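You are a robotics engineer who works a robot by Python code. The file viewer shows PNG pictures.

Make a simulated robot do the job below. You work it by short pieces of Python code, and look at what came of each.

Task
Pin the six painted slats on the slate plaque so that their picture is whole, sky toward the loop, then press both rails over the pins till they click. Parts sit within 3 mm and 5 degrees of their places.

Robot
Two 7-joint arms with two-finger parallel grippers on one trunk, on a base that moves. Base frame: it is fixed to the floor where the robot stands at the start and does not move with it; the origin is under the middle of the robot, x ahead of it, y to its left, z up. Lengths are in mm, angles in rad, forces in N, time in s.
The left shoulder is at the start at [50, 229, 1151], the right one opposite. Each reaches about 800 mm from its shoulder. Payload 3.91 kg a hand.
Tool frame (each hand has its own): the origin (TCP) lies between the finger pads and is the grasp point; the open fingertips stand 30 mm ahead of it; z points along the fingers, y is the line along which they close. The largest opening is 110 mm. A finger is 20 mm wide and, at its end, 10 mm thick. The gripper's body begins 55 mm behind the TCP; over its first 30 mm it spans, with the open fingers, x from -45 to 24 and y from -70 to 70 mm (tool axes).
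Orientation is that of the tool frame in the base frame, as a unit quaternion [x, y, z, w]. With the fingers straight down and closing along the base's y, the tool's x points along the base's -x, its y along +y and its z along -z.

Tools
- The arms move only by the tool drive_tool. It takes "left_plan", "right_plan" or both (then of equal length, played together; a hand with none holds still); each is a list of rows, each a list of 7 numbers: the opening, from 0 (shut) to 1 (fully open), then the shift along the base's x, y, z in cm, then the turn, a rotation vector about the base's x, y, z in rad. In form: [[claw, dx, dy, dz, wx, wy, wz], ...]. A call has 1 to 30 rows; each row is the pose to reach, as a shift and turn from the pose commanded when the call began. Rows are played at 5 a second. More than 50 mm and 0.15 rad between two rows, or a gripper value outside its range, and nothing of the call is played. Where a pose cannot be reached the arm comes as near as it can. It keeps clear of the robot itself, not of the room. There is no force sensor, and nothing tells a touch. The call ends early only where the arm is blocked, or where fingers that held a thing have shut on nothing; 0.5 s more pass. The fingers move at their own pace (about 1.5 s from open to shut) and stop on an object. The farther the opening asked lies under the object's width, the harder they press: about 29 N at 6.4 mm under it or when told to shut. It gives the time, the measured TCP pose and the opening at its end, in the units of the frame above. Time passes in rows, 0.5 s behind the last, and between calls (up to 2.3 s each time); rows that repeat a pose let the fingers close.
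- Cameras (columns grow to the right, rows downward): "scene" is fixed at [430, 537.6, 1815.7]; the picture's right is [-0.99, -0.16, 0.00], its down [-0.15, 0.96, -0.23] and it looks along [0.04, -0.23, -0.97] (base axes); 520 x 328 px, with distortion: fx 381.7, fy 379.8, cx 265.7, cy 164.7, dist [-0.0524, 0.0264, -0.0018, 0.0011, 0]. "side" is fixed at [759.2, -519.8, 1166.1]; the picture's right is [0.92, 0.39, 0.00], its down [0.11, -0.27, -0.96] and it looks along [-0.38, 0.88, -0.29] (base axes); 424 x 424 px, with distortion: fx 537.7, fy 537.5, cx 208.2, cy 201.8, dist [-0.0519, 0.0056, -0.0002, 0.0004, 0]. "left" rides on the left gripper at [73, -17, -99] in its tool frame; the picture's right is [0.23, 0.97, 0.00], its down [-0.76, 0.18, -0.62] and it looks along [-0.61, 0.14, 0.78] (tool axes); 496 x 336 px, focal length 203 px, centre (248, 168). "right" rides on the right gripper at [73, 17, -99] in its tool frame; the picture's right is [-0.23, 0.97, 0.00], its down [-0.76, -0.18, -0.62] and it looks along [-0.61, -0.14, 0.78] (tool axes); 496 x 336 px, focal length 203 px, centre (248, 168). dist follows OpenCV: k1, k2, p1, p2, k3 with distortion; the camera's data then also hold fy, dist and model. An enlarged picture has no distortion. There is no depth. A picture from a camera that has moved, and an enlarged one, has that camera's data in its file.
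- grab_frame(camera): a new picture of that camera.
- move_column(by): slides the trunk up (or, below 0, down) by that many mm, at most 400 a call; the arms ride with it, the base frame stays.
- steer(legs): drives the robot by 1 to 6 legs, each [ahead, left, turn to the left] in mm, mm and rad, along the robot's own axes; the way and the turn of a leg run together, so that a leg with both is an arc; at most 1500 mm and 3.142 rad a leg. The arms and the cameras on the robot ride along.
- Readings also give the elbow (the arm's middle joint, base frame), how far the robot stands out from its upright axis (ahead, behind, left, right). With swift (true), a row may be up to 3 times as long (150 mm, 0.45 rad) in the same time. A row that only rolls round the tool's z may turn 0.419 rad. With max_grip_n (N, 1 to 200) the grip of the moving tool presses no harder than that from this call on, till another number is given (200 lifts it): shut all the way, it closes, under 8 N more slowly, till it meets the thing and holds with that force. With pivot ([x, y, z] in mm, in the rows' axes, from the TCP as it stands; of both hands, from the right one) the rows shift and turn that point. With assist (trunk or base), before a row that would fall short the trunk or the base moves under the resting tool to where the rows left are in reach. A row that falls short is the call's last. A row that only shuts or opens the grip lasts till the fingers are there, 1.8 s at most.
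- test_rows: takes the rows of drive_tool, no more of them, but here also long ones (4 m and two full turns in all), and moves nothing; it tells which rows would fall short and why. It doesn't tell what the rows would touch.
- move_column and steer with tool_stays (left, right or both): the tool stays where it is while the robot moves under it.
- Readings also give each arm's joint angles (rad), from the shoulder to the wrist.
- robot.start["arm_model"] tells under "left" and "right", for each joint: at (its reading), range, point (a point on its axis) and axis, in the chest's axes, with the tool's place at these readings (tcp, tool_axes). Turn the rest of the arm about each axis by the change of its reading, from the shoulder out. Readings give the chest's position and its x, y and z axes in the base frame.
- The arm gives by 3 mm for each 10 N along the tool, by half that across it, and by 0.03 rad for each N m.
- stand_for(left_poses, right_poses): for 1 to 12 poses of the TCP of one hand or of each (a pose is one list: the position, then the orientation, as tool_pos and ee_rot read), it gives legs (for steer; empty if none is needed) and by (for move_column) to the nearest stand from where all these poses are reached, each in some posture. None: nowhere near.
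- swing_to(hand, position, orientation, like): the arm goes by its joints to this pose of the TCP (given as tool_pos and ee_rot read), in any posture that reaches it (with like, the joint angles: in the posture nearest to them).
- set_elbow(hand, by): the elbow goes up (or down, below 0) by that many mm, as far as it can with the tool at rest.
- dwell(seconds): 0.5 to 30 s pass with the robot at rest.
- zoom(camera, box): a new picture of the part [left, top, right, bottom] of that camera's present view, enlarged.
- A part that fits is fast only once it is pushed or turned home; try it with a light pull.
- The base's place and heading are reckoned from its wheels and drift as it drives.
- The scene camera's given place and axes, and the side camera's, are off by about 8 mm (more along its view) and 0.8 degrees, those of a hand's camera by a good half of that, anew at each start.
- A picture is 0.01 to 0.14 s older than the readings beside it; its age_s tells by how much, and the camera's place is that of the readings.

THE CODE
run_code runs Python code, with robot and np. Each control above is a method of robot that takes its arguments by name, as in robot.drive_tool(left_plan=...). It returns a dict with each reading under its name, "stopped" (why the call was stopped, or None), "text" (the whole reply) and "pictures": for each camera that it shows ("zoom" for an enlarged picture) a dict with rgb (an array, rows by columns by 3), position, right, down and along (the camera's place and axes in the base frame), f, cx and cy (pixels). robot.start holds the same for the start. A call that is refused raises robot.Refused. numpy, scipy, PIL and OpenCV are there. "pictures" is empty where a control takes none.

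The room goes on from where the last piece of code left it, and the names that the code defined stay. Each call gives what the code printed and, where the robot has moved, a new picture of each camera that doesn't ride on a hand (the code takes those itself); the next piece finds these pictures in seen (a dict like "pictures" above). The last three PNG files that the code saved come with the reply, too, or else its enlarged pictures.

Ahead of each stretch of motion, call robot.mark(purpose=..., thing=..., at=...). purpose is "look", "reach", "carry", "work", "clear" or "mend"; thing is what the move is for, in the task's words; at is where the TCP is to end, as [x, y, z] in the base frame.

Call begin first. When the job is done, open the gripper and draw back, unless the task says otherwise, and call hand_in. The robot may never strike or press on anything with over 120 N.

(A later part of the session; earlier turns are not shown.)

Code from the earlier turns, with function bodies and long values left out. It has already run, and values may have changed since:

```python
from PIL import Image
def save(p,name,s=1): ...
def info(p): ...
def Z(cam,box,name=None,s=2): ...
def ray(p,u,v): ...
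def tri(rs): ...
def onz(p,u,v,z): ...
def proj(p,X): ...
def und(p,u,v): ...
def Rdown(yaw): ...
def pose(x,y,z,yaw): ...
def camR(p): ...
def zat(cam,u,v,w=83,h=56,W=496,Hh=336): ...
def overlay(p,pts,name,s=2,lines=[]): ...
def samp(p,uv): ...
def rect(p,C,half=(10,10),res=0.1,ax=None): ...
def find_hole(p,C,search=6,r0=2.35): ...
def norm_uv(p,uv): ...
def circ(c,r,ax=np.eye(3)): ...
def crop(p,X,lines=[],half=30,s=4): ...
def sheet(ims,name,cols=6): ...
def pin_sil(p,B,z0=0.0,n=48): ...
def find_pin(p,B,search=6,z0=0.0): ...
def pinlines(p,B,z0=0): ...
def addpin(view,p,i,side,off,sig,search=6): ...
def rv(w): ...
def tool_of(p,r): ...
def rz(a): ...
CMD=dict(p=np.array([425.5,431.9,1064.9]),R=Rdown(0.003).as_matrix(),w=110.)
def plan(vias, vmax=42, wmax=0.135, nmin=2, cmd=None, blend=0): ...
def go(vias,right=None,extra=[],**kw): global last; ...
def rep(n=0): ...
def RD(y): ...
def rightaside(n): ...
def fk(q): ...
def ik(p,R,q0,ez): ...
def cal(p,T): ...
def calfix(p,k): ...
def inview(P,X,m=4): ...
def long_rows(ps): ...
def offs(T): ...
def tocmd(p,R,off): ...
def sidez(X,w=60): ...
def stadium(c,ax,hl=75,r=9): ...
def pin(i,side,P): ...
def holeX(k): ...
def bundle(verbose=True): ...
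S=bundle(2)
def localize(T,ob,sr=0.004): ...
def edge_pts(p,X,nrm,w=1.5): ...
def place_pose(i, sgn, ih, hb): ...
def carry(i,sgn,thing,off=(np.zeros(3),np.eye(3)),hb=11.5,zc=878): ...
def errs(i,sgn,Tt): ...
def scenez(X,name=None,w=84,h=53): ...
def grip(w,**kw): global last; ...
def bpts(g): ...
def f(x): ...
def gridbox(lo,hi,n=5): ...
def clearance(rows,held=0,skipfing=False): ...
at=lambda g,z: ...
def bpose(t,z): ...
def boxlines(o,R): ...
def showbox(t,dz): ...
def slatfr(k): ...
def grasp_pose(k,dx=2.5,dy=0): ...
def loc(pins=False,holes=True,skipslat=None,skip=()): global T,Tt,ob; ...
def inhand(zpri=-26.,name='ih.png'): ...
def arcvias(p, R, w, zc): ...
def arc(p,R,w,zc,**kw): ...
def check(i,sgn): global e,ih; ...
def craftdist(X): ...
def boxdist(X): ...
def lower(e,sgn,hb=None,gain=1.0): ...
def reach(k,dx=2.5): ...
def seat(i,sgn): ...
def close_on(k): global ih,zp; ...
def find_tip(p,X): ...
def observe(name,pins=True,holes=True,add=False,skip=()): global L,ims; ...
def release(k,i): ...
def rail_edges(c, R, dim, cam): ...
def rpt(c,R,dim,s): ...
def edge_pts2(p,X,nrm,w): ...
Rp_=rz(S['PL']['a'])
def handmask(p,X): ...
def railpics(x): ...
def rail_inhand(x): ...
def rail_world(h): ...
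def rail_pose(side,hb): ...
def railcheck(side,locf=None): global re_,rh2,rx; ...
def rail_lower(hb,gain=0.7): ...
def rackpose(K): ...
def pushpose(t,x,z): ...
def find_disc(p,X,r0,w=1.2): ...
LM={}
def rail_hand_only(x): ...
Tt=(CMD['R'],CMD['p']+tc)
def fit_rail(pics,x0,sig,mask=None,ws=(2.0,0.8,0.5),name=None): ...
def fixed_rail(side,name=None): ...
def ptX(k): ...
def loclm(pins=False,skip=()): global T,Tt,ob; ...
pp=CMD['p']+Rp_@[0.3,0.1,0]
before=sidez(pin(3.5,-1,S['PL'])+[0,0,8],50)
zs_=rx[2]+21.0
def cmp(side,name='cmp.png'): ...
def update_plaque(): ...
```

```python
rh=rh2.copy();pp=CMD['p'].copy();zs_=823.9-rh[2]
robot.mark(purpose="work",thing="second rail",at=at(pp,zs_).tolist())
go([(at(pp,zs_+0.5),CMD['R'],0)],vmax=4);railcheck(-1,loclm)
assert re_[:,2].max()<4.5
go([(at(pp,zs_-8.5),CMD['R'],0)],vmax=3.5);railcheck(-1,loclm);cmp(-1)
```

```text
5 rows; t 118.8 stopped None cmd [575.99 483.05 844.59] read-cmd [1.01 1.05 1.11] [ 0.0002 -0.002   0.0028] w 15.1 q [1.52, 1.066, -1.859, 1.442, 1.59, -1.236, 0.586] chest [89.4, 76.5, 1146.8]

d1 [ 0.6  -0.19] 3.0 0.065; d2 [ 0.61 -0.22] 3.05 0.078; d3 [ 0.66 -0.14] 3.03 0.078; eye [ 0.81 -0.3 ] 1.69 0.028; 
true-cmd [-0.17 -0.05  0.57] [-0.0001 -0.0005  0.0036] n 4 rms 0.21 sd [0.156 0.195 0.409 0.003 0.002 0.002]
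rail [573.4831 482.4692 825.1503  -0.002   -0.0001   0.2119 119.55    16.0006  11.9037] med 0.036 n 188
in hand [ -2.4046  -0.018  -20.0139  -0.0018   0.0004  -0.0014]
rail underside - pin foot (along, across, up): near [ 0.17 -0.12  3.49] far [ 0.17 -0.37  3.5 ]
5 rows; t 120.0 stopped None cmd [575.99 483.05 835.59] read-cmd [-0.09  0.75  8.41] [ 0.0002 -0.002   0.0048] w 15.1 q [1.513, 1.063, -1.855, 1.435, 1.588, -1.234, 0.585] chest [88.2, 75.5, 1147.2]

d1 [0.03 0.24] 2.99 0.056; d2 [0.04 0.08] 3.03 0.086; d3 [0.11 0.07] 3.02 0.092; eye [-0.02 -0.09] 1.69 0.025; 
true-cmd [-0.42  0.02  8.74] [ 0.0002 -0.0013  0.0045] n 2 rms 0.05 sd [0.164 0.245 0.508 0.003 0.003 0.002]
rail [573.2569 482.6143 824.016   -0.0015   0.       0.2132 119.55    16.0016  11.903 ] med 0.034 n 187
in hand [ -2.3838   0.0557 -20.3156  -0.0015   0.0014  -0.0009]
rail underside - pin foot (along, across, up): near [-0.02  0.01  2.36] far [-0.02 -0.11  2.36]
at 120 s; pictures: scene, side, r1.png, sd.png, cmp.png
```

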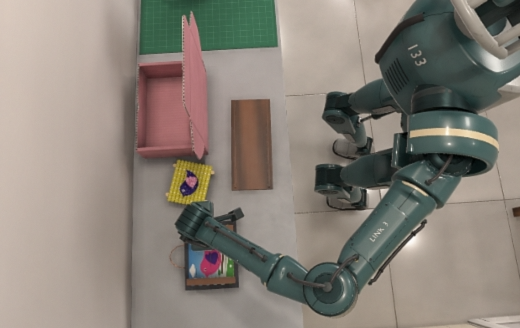

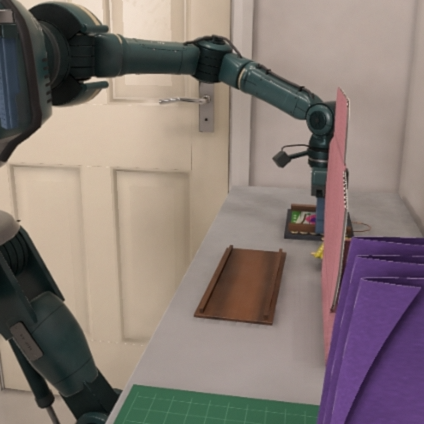

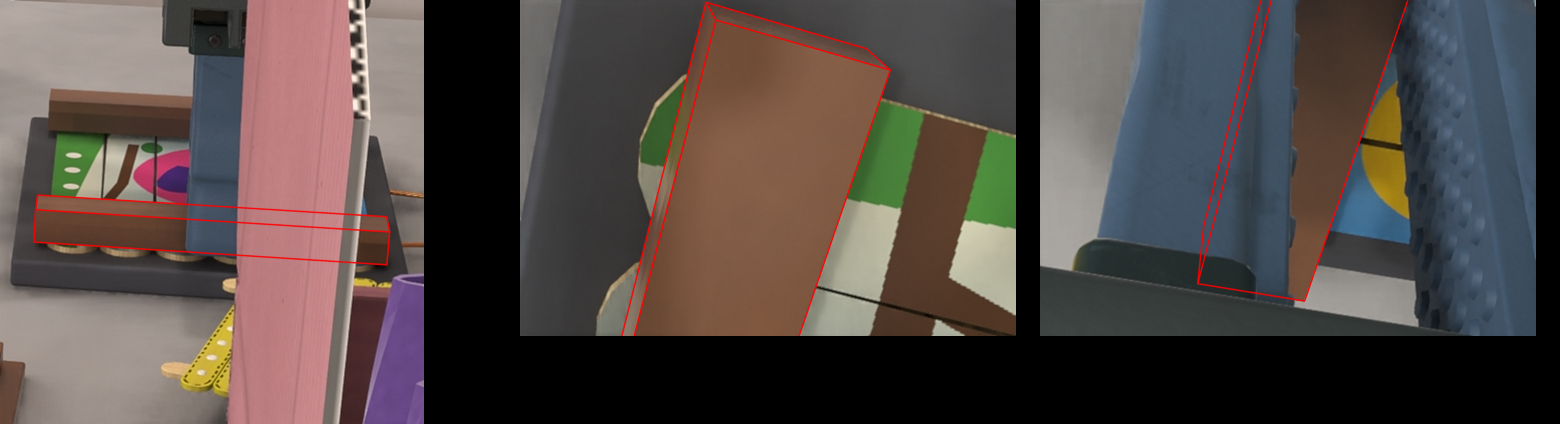

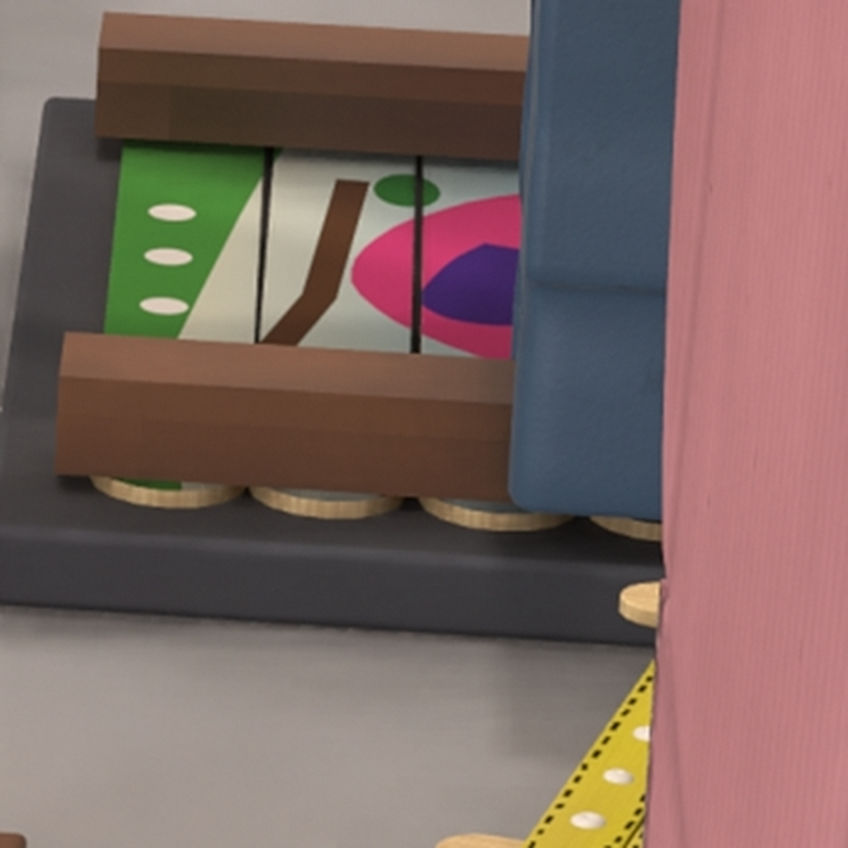

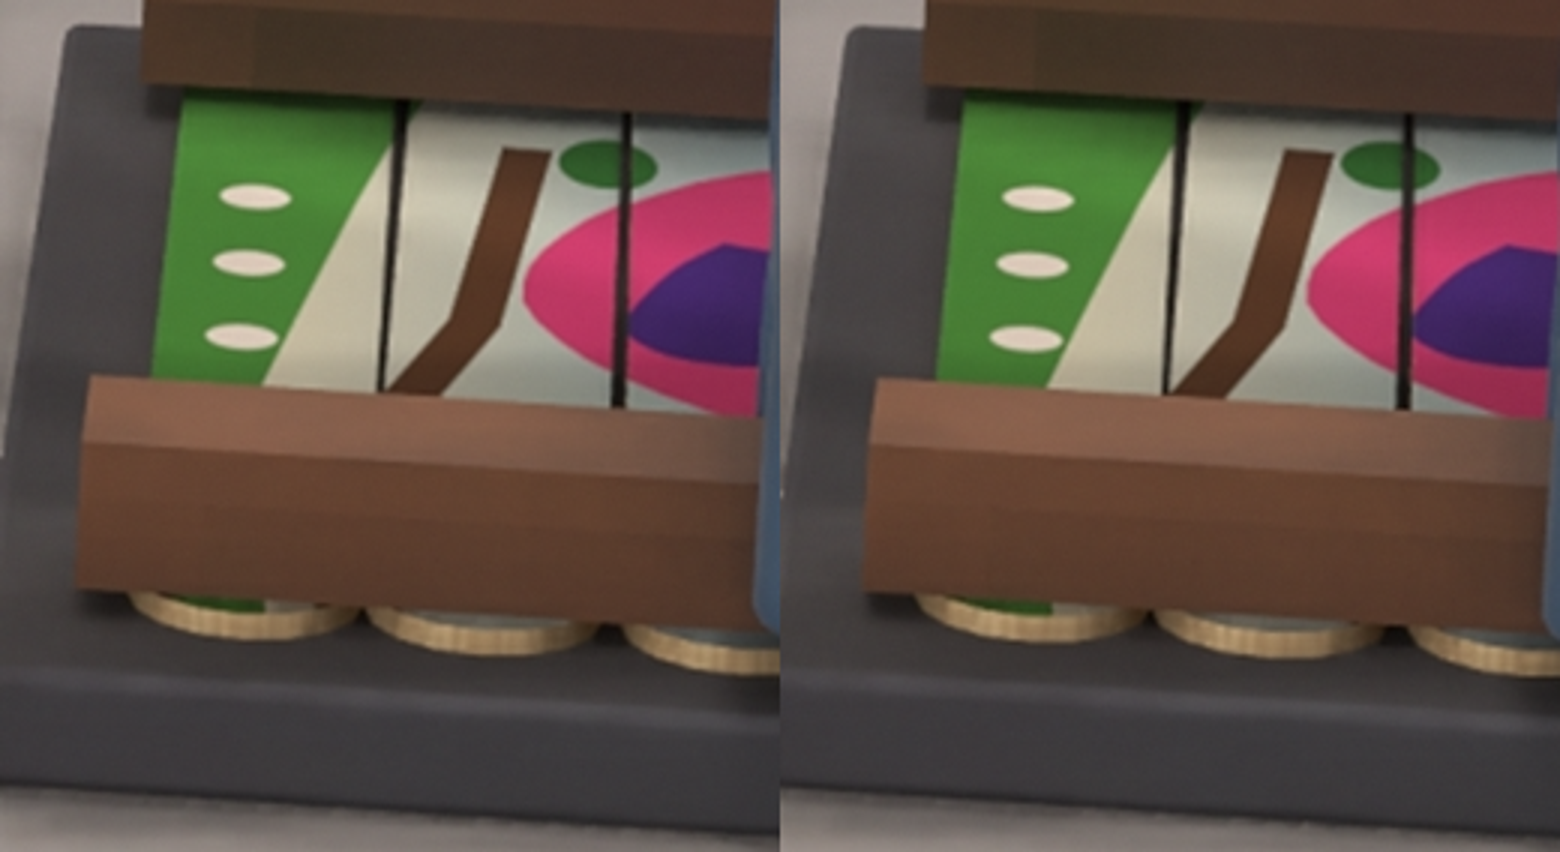

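```python
before=sidez(pin(3.5,-1,S['PL'])+[0,0,8],50)
go([(at(pp,zs_+1.8),CMD['R'],0)],vmax=3.5);railcheck(-1,loclm);cmp(-1)
```

```text
5 rows; t 121.3 stopped None cmd [575.99 483.05 845.89] read-cmd [ 0.01  0.85 -1.59] [-0.0018 -0.0022  0.0028] w 15.1 q [1.515, 1.07, -1.852, 1.445, 1.587, -1.237, 0.588] chest [89.4, 77.4, 1147.3]

d1 [0.33 0.63] 3.0 0.057; d2 [0.36 0.5 ] 3.04 0.087; d3 [0.42 0.49] 3.02 0.077; eye [0.39 0.33] 1.69 0.029; 
true-cmd [-0.4   0.06 -1.54] [-0.0005 -0.0008  0.0039] n 3 rms 0.22 sd [0.159 0.199 0.424 0.003 0.002 0.002]
rail [573.2515 482.6039 824.1311  -0.0017   0.0007   0.2128 119.55    16.0012  11.904 ] med 0.035 n 184
in hand [ -2.4044   0.0172 -20.2226  -0.001    0.0014  -0.0008]
rail underside - pin foot (along, across, up): near [-0.04  0.02  2.51] far [-0.04 -0.14  2.45]
at 121 s; pictures: scene, side, r1.png, sd.png, cmp.png
```

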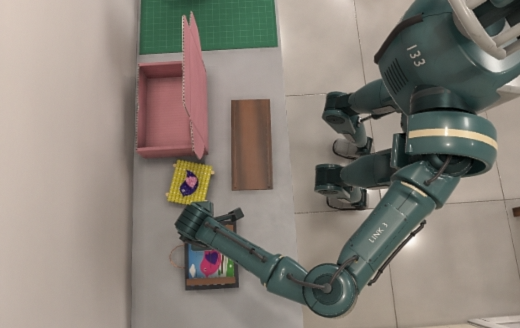

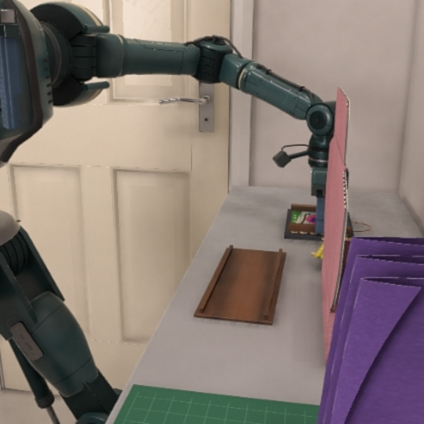

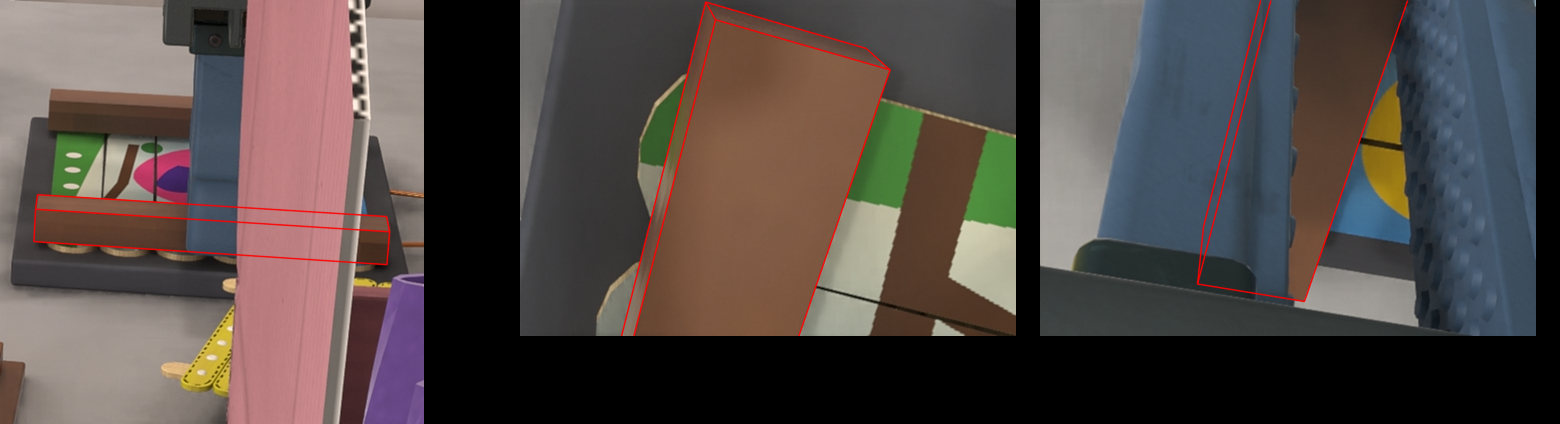

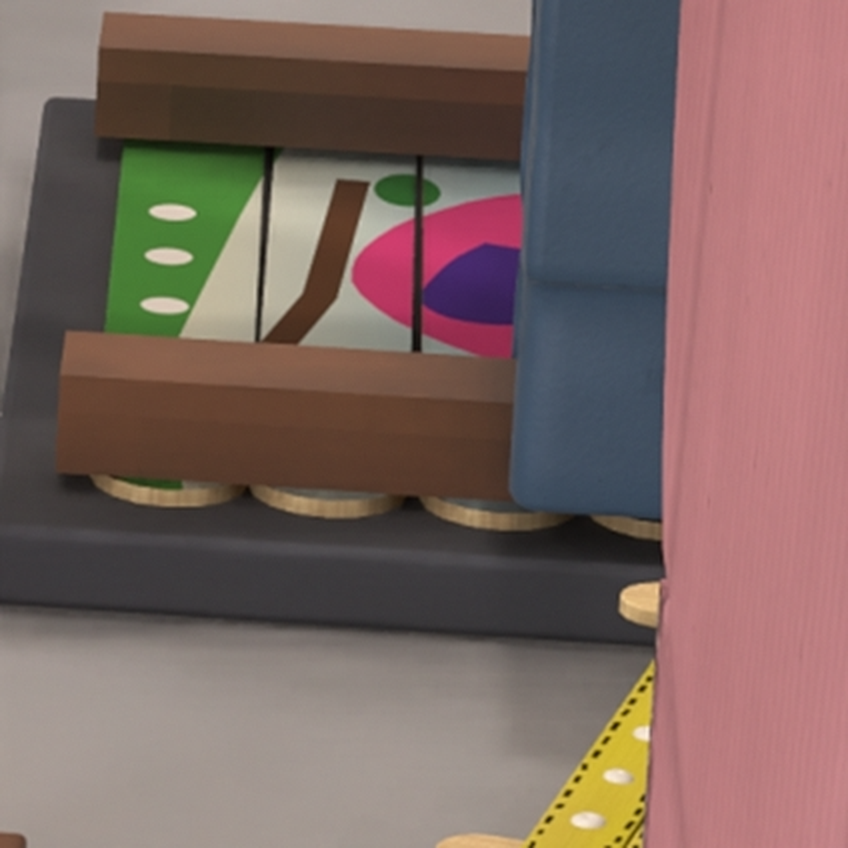

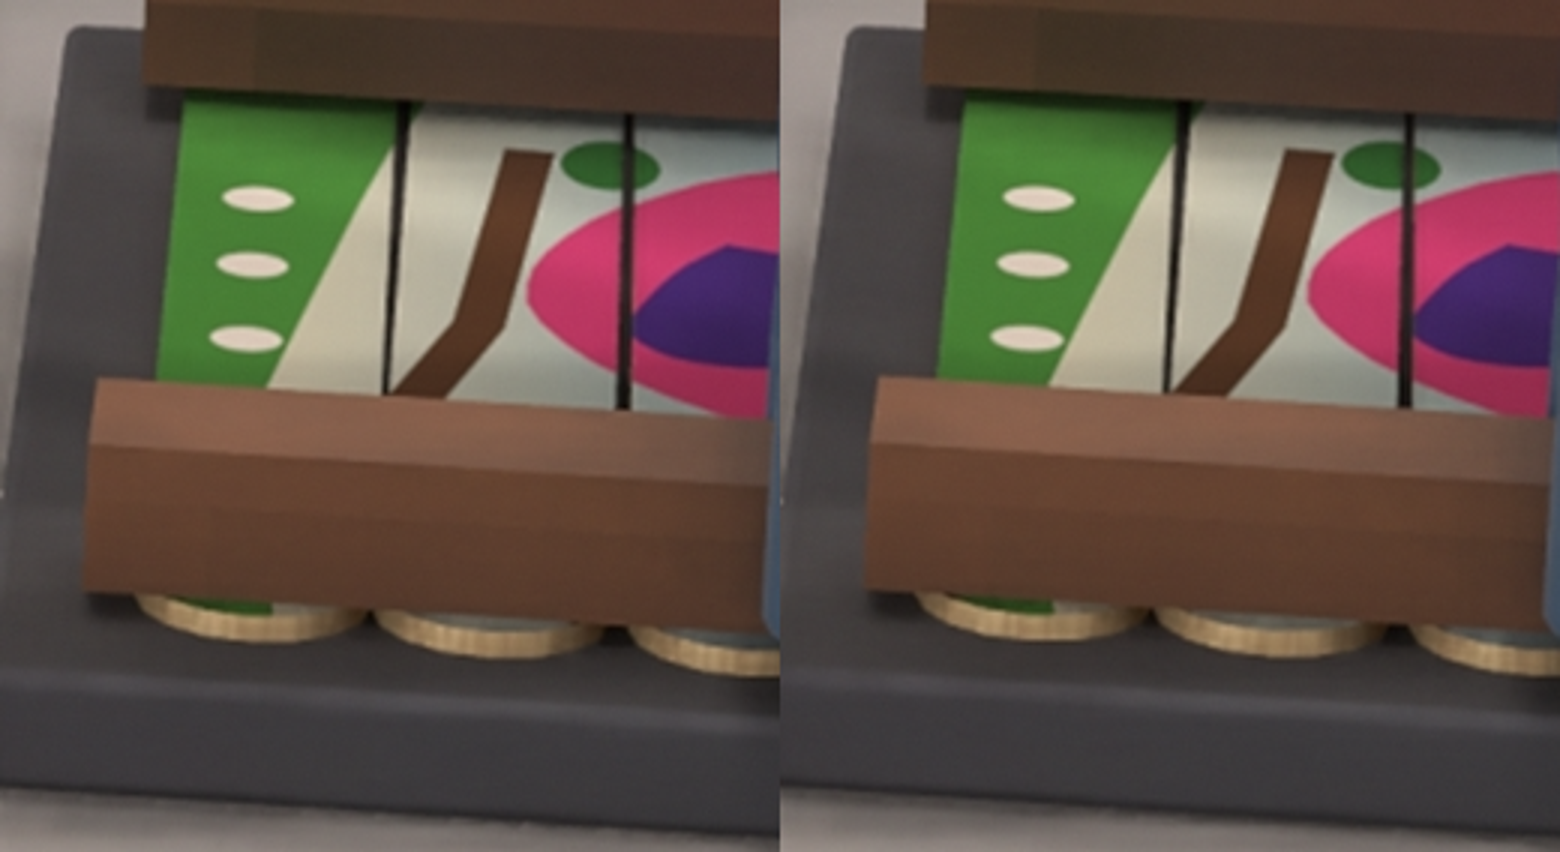

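```python
robot.mark(purpose="clear",thing="second rail",at=CMD['p'].tolist());grip(32)
R1W=fixed_rail(1);pg=R1W[:3]+[0,0,21.7];Rg=RD(R1W[5]-0.002);p0=CMD['p'].copy()
vs=[(p0+[0,0,20],CMD['R'],32),(at((p0+pg)/2,882),Rg,32),(pg+[0,0,22],Rg,32),(pg,Rg,32)]
print(clearance(plan(vs,vmax=22)).min(1).round())
robot.mark(purpose="mend",thing="first rail",at=pg.tolist());go(vs,vmax=22)
cmp(-1);R2W=fixed_rail(-1);loclm();print('tool in rail frame',(rz(R1W[5]).T@(Tt[1]-R1W[:3])).round(2))
save(sidez(S['PL']['c']+[-15,0,10],60),'sd.png',2)
```

```text
1 rows; t 122.1 stopped None cmd [575.99 483.05 845.89] read-cmd [0.81 0.45 2.01] [-0.0038 -0.0024  0.0028] w 32.1 q [1.518, 1.072, -1.85, 1.445, 1.588, -1.243, 0.586] chest [89.0, 77.2, 1147.5]
rail [545.973  607.2348 825.0913   0.0002   0.0008   0.2123 119.546   15.9931  11.9044] med 0.067 n 331
[ 60.  60.  69.  90. 111. 131. 151. 171. 172. 168.]
10 rows; t 124.4 stopped None cmd [545.97 607.23 846.79] read-cmd [ 0.03 -0.03  1.01] [-0.004  -0.0004  0.0022] w 32.1 q [1.56, 1.225, -1.916, 1.257, 1.684, -1.23, 0.225] chest [91.2, 76.8, 1143.2]
rail [573.5261 482.8167 823.9014  -0.0002   0.0004   0.2133 119.5472  15.9999  11.9029] med 0.053 n 334

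d1 [-0.03  0.39] 3.0 0.051; d2 [-0.03  0.33] 3.04 0.078; d3 [0.01 0.4 ] 3.03 0.075; eye [-2.25 -3.49] 1.76 0.171; 
true-cmd [-0.89 -0.69  0.85] [-0.0022 -0.0005  0.0023] n 3 rms 0.36 sd [0.215 0.149 0.451 0.003 0.003 0.002]
tool in rail frame [-1.02 -0.48 22.55]
at 124 s; pictures: scene, side, cmp.png, L.png, sd.png
```

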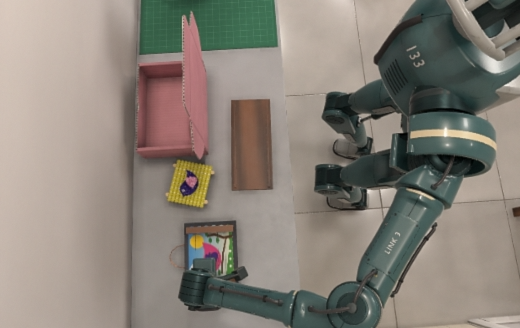

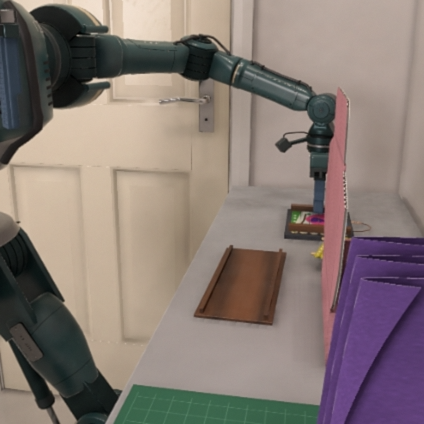

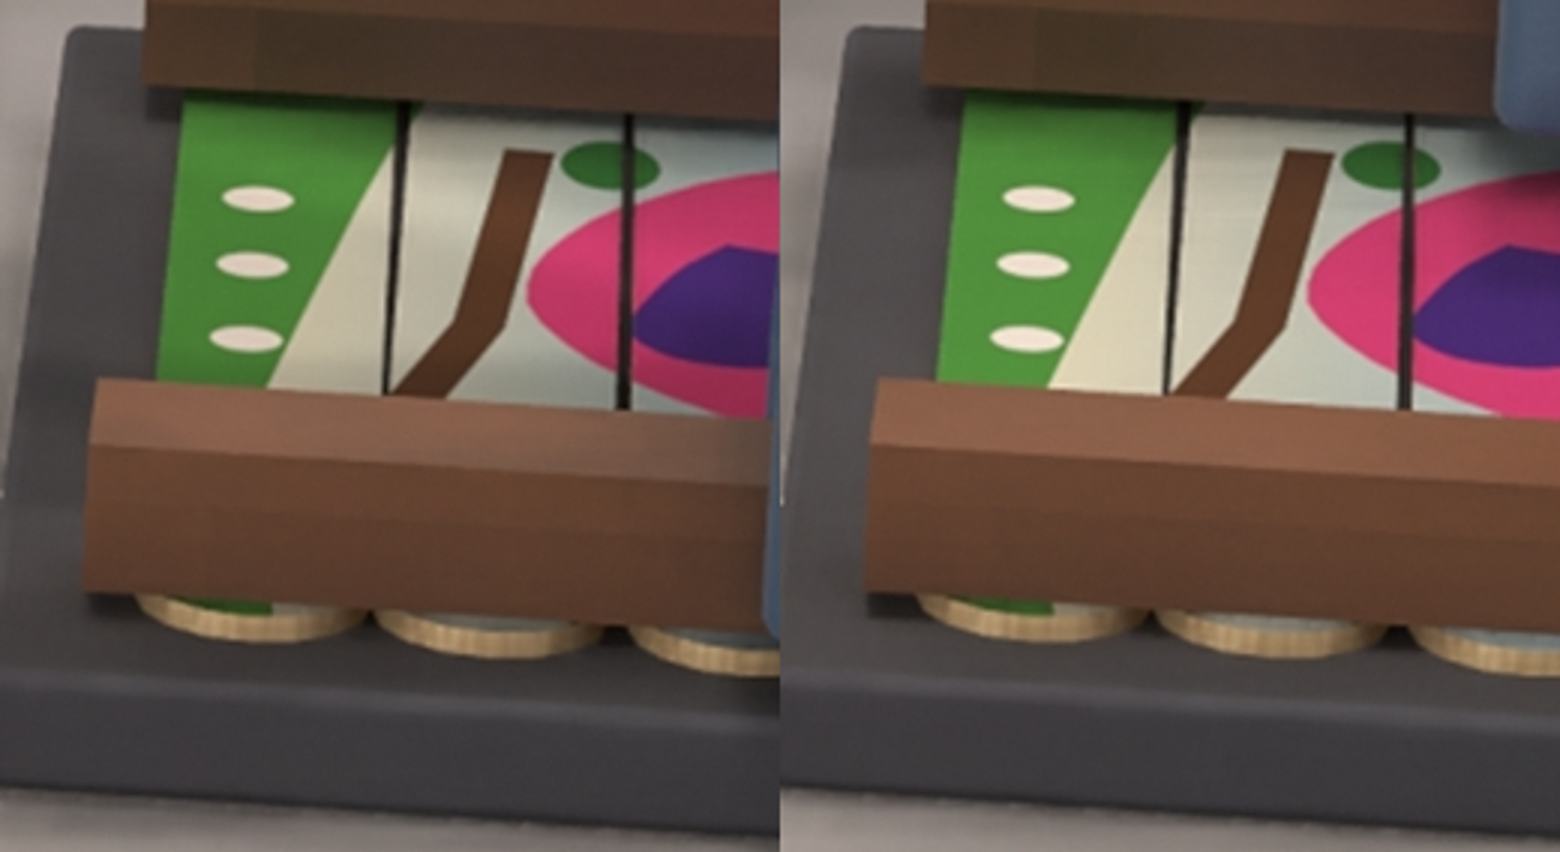

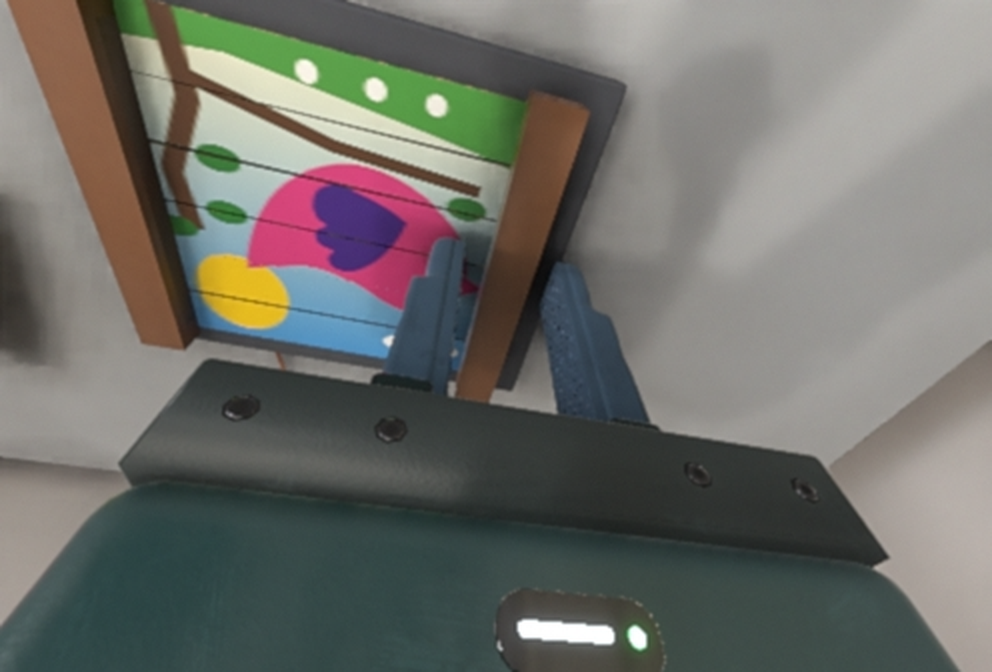

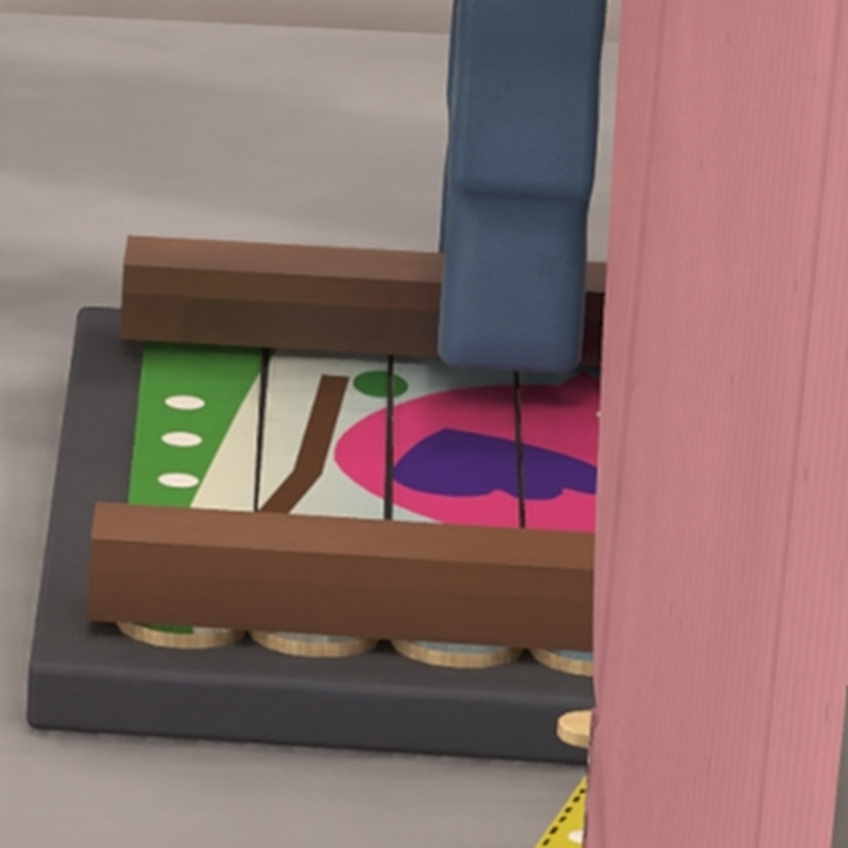

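```python
rh=rail_inhand(R1W);rh[1]=0;rh[3]=0;rh[5]=0
grip(0);go([(CMD['p']+[0,0.3,9.0],CMD['R'],0)],vmax=5);railcheck(1,loclm)
```

```text
1 rows; t 125.2 stopped None cmd [545.97 607.23 846.79] read-cmd [-0.07  0.17  0.81] [-0.0038 -0.0024  0.0022] w 15.2 q [1.559, 1.225, -1.916, 1.257, 1.684, -1.229, 0.223] chest [91.2, 76.9, 1143.2]
4 rows; t 126.4 stopped None cmd [545.97 607.53 855.79] read-cmd [-0.07 -0.03 -0.39] [-0.004  -0.0004  0.0022] w 15.2 q [1.574, 1.23, -1.906, 1.26, 1.681, -1.253, 0.223] chest [91.3, 76.9, 1143.2]

d1 [-0.88 -0.68] 3.0 0.059; d2 [-0.87 -0.77] 3.04 0.078; d3 [-0.81 -0.71] 3.03 0.077; eye [-0.7  -0.85] 1.71 0.026; 
true-cmd [0.18 0.32 0.18] [-0.0024  0.0004  0.0027] n 4 rms 0.42 sd [0.159 0.144 0.256 0.003 0.003 0.001]
rail [546.866  608.0223 833.8315  -0.0029   0.0007   0.2135 119.5501  16.0034  11.9023] med 0.042 n 188
in hand [  0.7489   0.0605 -22.1382  -0.0006  -0.0002   0.0005]
rail underside - pin foot (along, across, up): near [ 0.88  0.66 12.21] far [ 0.88  0.56 12.14]
at 126 s; pictures: scene, side, L.png, r1.png, sd.png
```

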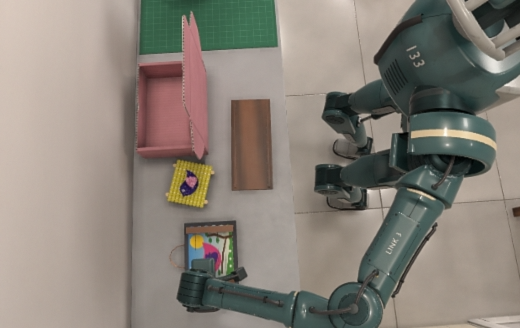

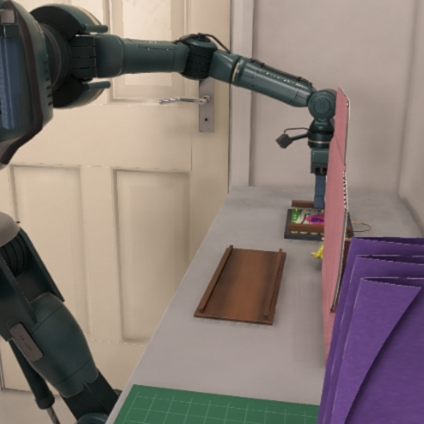

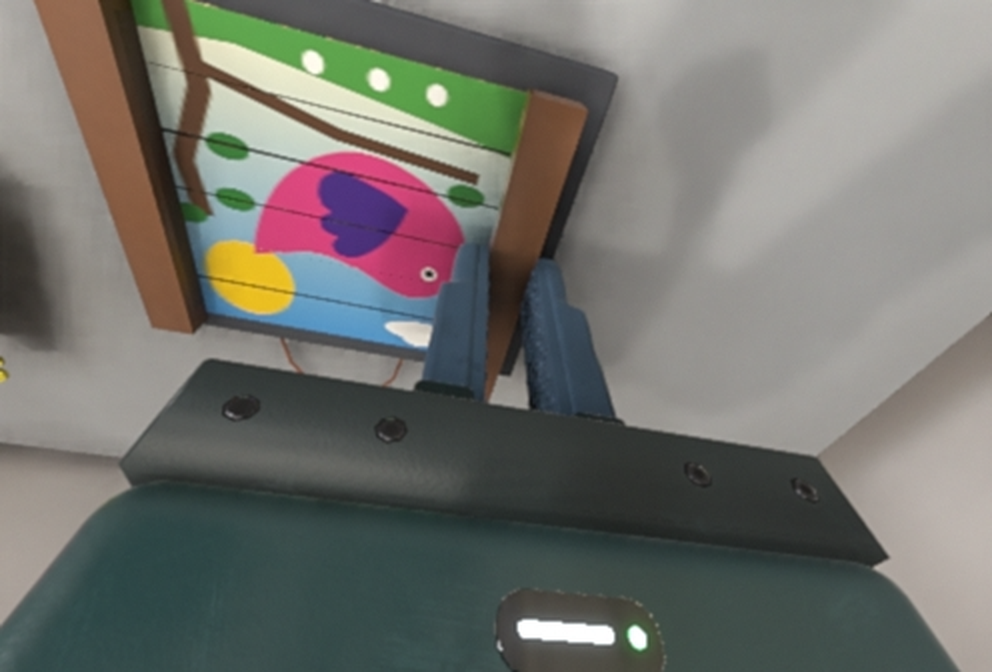

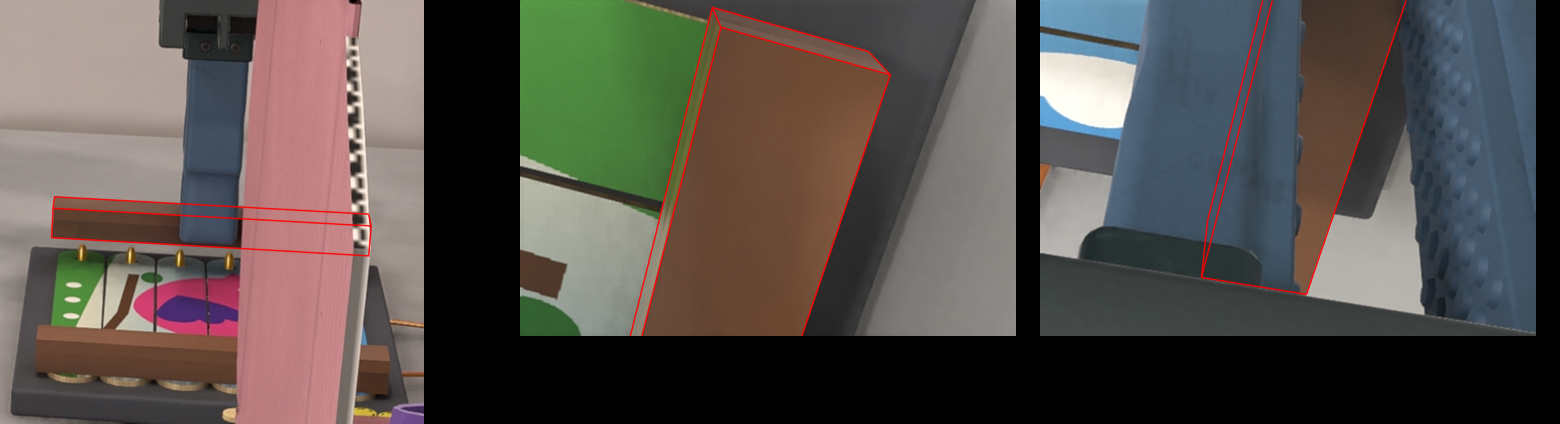

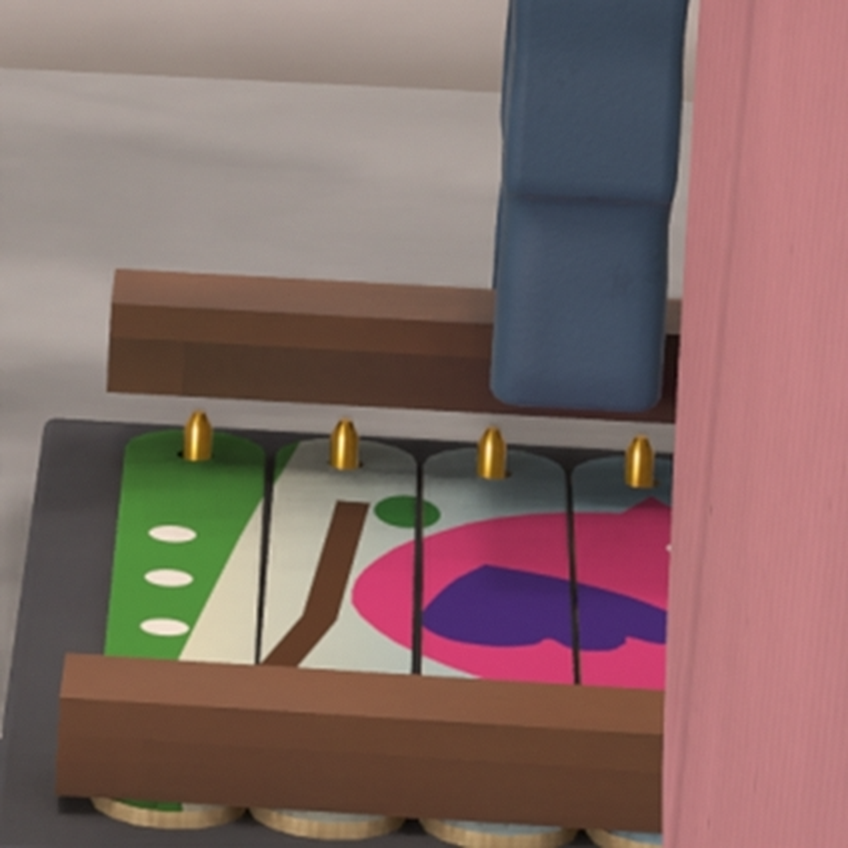

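```python
rh=rh2.copy();zs_=823.9-rh[2]
robot.mark(purpose="work",thing="first rail",at=at(CMD['p'],zs_).tolist())
rail_lower(2.7,0.6);railcheck(1,loclm)
assert re_[:,2].max()<4.5
pp=CMD['p']-Rp_@np.r_[re_.mean(0)[:2]*0.6,0]
go([(at(pp,zs_-8.8),CMD['R'],0)],vmax=3.5);railcheck(1,loclm)
before=sidez(pin(3.5,1,S['PL'])+[0,0,8],50)
```

```text
corr [-0.44 -0.47 -9.48] 0.000602537004890528
4 rows; t 127.7 stopped None cmd [545.54 607.06 846.31] read-cmd [0.36 0.24 1.39] [-0.0038 -0.0024  0.0016] w 15.2 q [1.553, 1.227, -1.908, 1.258, 1.681, -1.23, 0.225] chest [91.1, 76.8, 1143.2]

d1 [0.13 0.46] 3.01 0.058; d2 [0.12 0.44] 3.04 0.08; d3 [0.17 0.53] 3.04 0.079; eye [0.42 0.44] 1.71 0.03; 
true-cmd [-0.58 -0.32  0.74] [-0.0021 -0.0005  0.0025] n 4 rms 0.36 sd [0.134 0.117 0.233 0.003 0.003 0.001]
rail [545.6856 606.918  824.995   -0.0025  -0.0009   0.214  119.55    16.0036  11.9045] med 0.055 n 181
in hand [  0.7481   0.0605 -22.0598  -0.0003  -0.0008   0.0005]
rail underside - pin foot (along, across, up): near [-0.49 -0.18  3.3 ] far [-0.49 -0.24  3.38]
5 rows; t 128.9 stopped None cmd [545.79 607.25 837.24] read-cmd [0.31 0.85 8.86] [-0.002  -0.0002  0.0016] w 15.2 q [1.543, 1.216, -1.904, 1.241, 1.684, -1.229, 0.218] chest [88.6, 75.0, 1142.7]

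d1 [-0.22  0.03] 3.0 0.062; d2 [-0.2  -0.02] 3.04 0.081; d3 [-0.14  0.05] 3.03 0.076; eye [ 0.01 -0.11] 1.71 0.033; 
true-cmd [-0.64 -0.2   8.71] [-0.0013  0.0007  0.0032] n 3 rms 0.16 sd [0.135 0.113 0.225 0.003 0.003 0.001]
rail [545.8554 607.2533 823.8336  -0.0016   0.0005   0.2146 119.55    16.0037  11.9036] med 0.041 n 181
in hand [  0.7478   0.075  -22.1112  -0.0005  -0.0004   0.0005]
rail underside - pin foot (along, across, up): near [-0.27  0.09  2.2 ] far [-0.27  0.09  2.15]
at 129 s; pictures: scene, side, L.png, r1.png, sd.png
```

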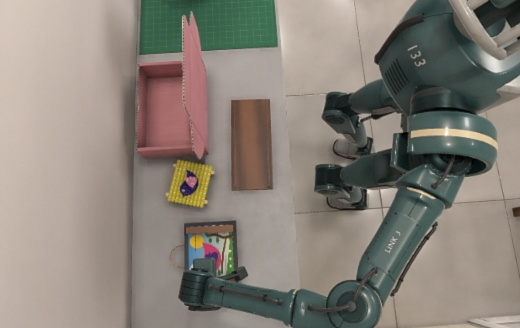

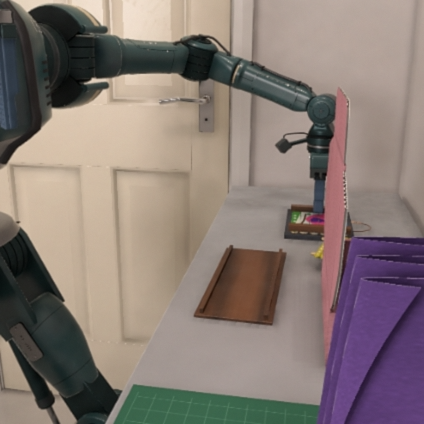

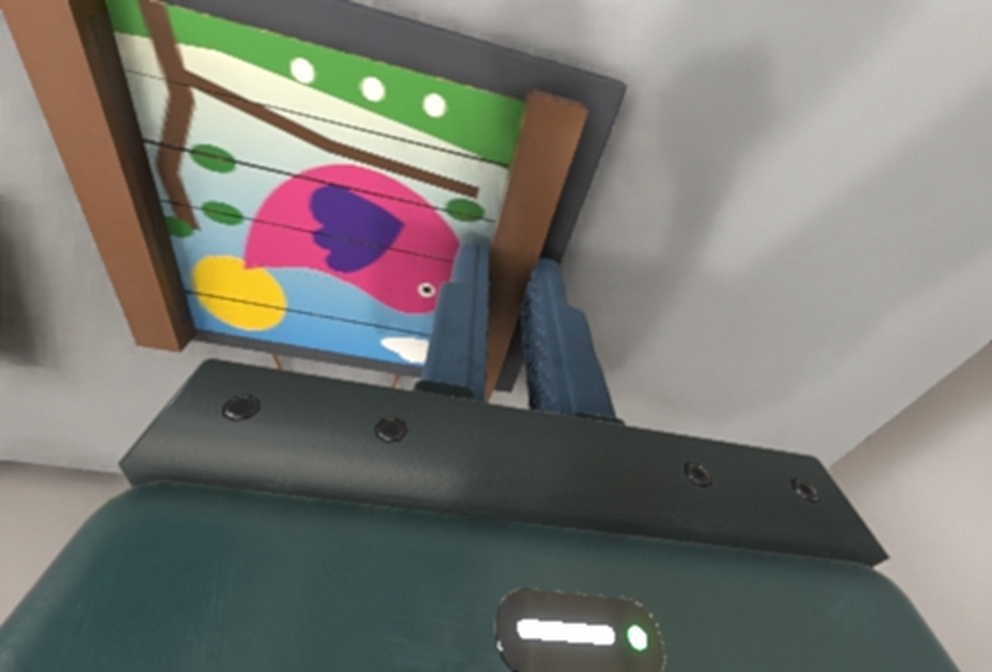

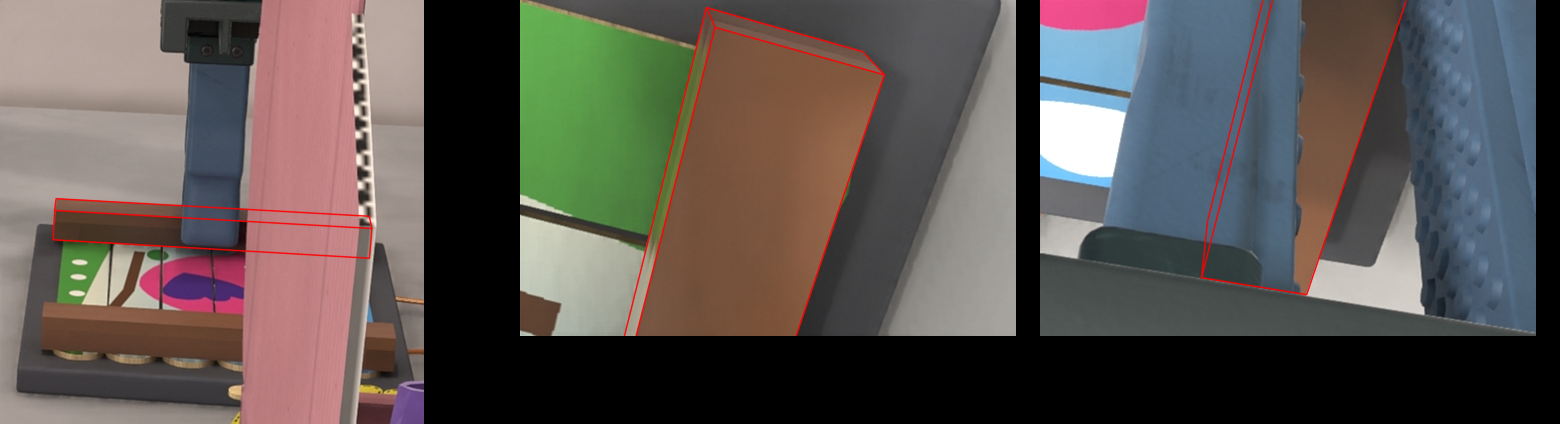

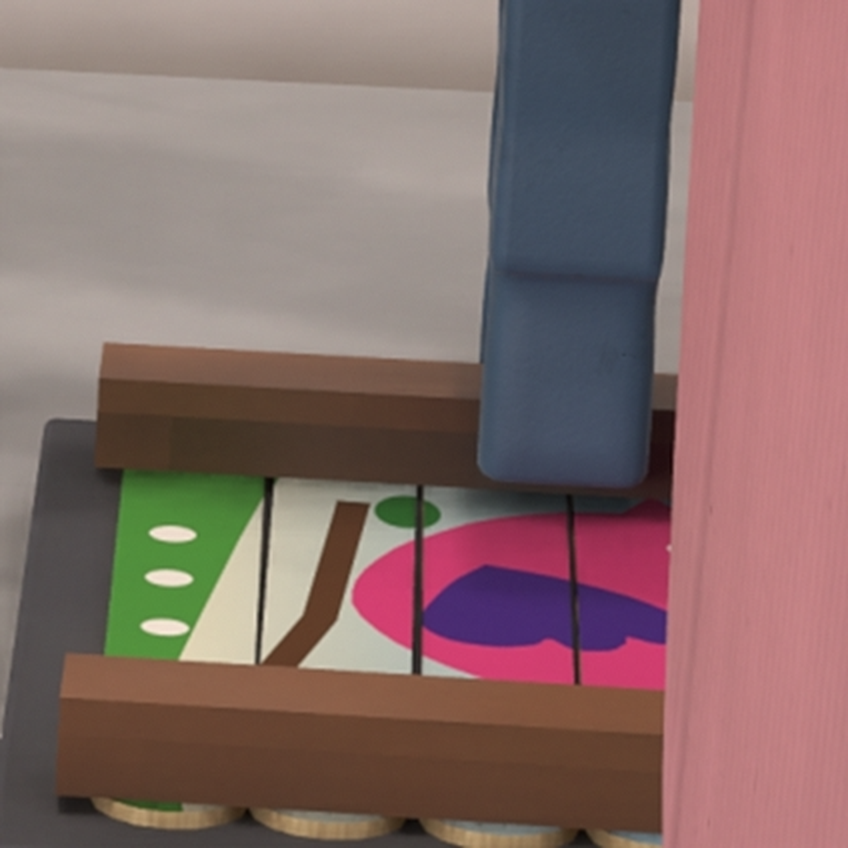

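```python
go([(at(pp,zs_+1.6),CMD['R'],0)],vmax=3.5);railcheck(1,loclm);cmp(1)
```

```text
5 rows; t 130.1 stopped None cmd [545.79 607.25 847.64] read-cmd [ 0.31  0.85 -1.54] [-0.002  -0.0002  0.0016] w 15.2 q [1.546, 1.227, -1.899, 1.257, 1.677, -1.232, 0.225] chest [91.3, 76.9, 1142.6]

d1 [-0.21 -0.  ] 3.0 0.063; d2 [-0.2  -0.07] 3.04 0.076; d3 [-0.14 -0.01] 3.03 0.075; eye [-0.01 -0.15] 1.71 0.03; 
true-cmd [-0.63 -0.15 -1.68] [-0.0019  0.0008  0.0024] n 4 rms 0.36 sd [0.131 0.114 0.231 0.003 0.003 0.001]
rail [545.864  607.2798 823.8665  -0.0026   0.0006   0.2136 119.55    16.0034  11.9039] med 0.04 n 183
in hand [  0.7467   0.0681 -22.0891  -0.0009  -0.0006   0.0004]
rail underside - pin foot (along, across, up): near [-0.26  0.14  2.24] far [-0.26  0.06  2.18]
at 130 s; pictures: scene, side, r1.png, sd.png, cmp.png
```

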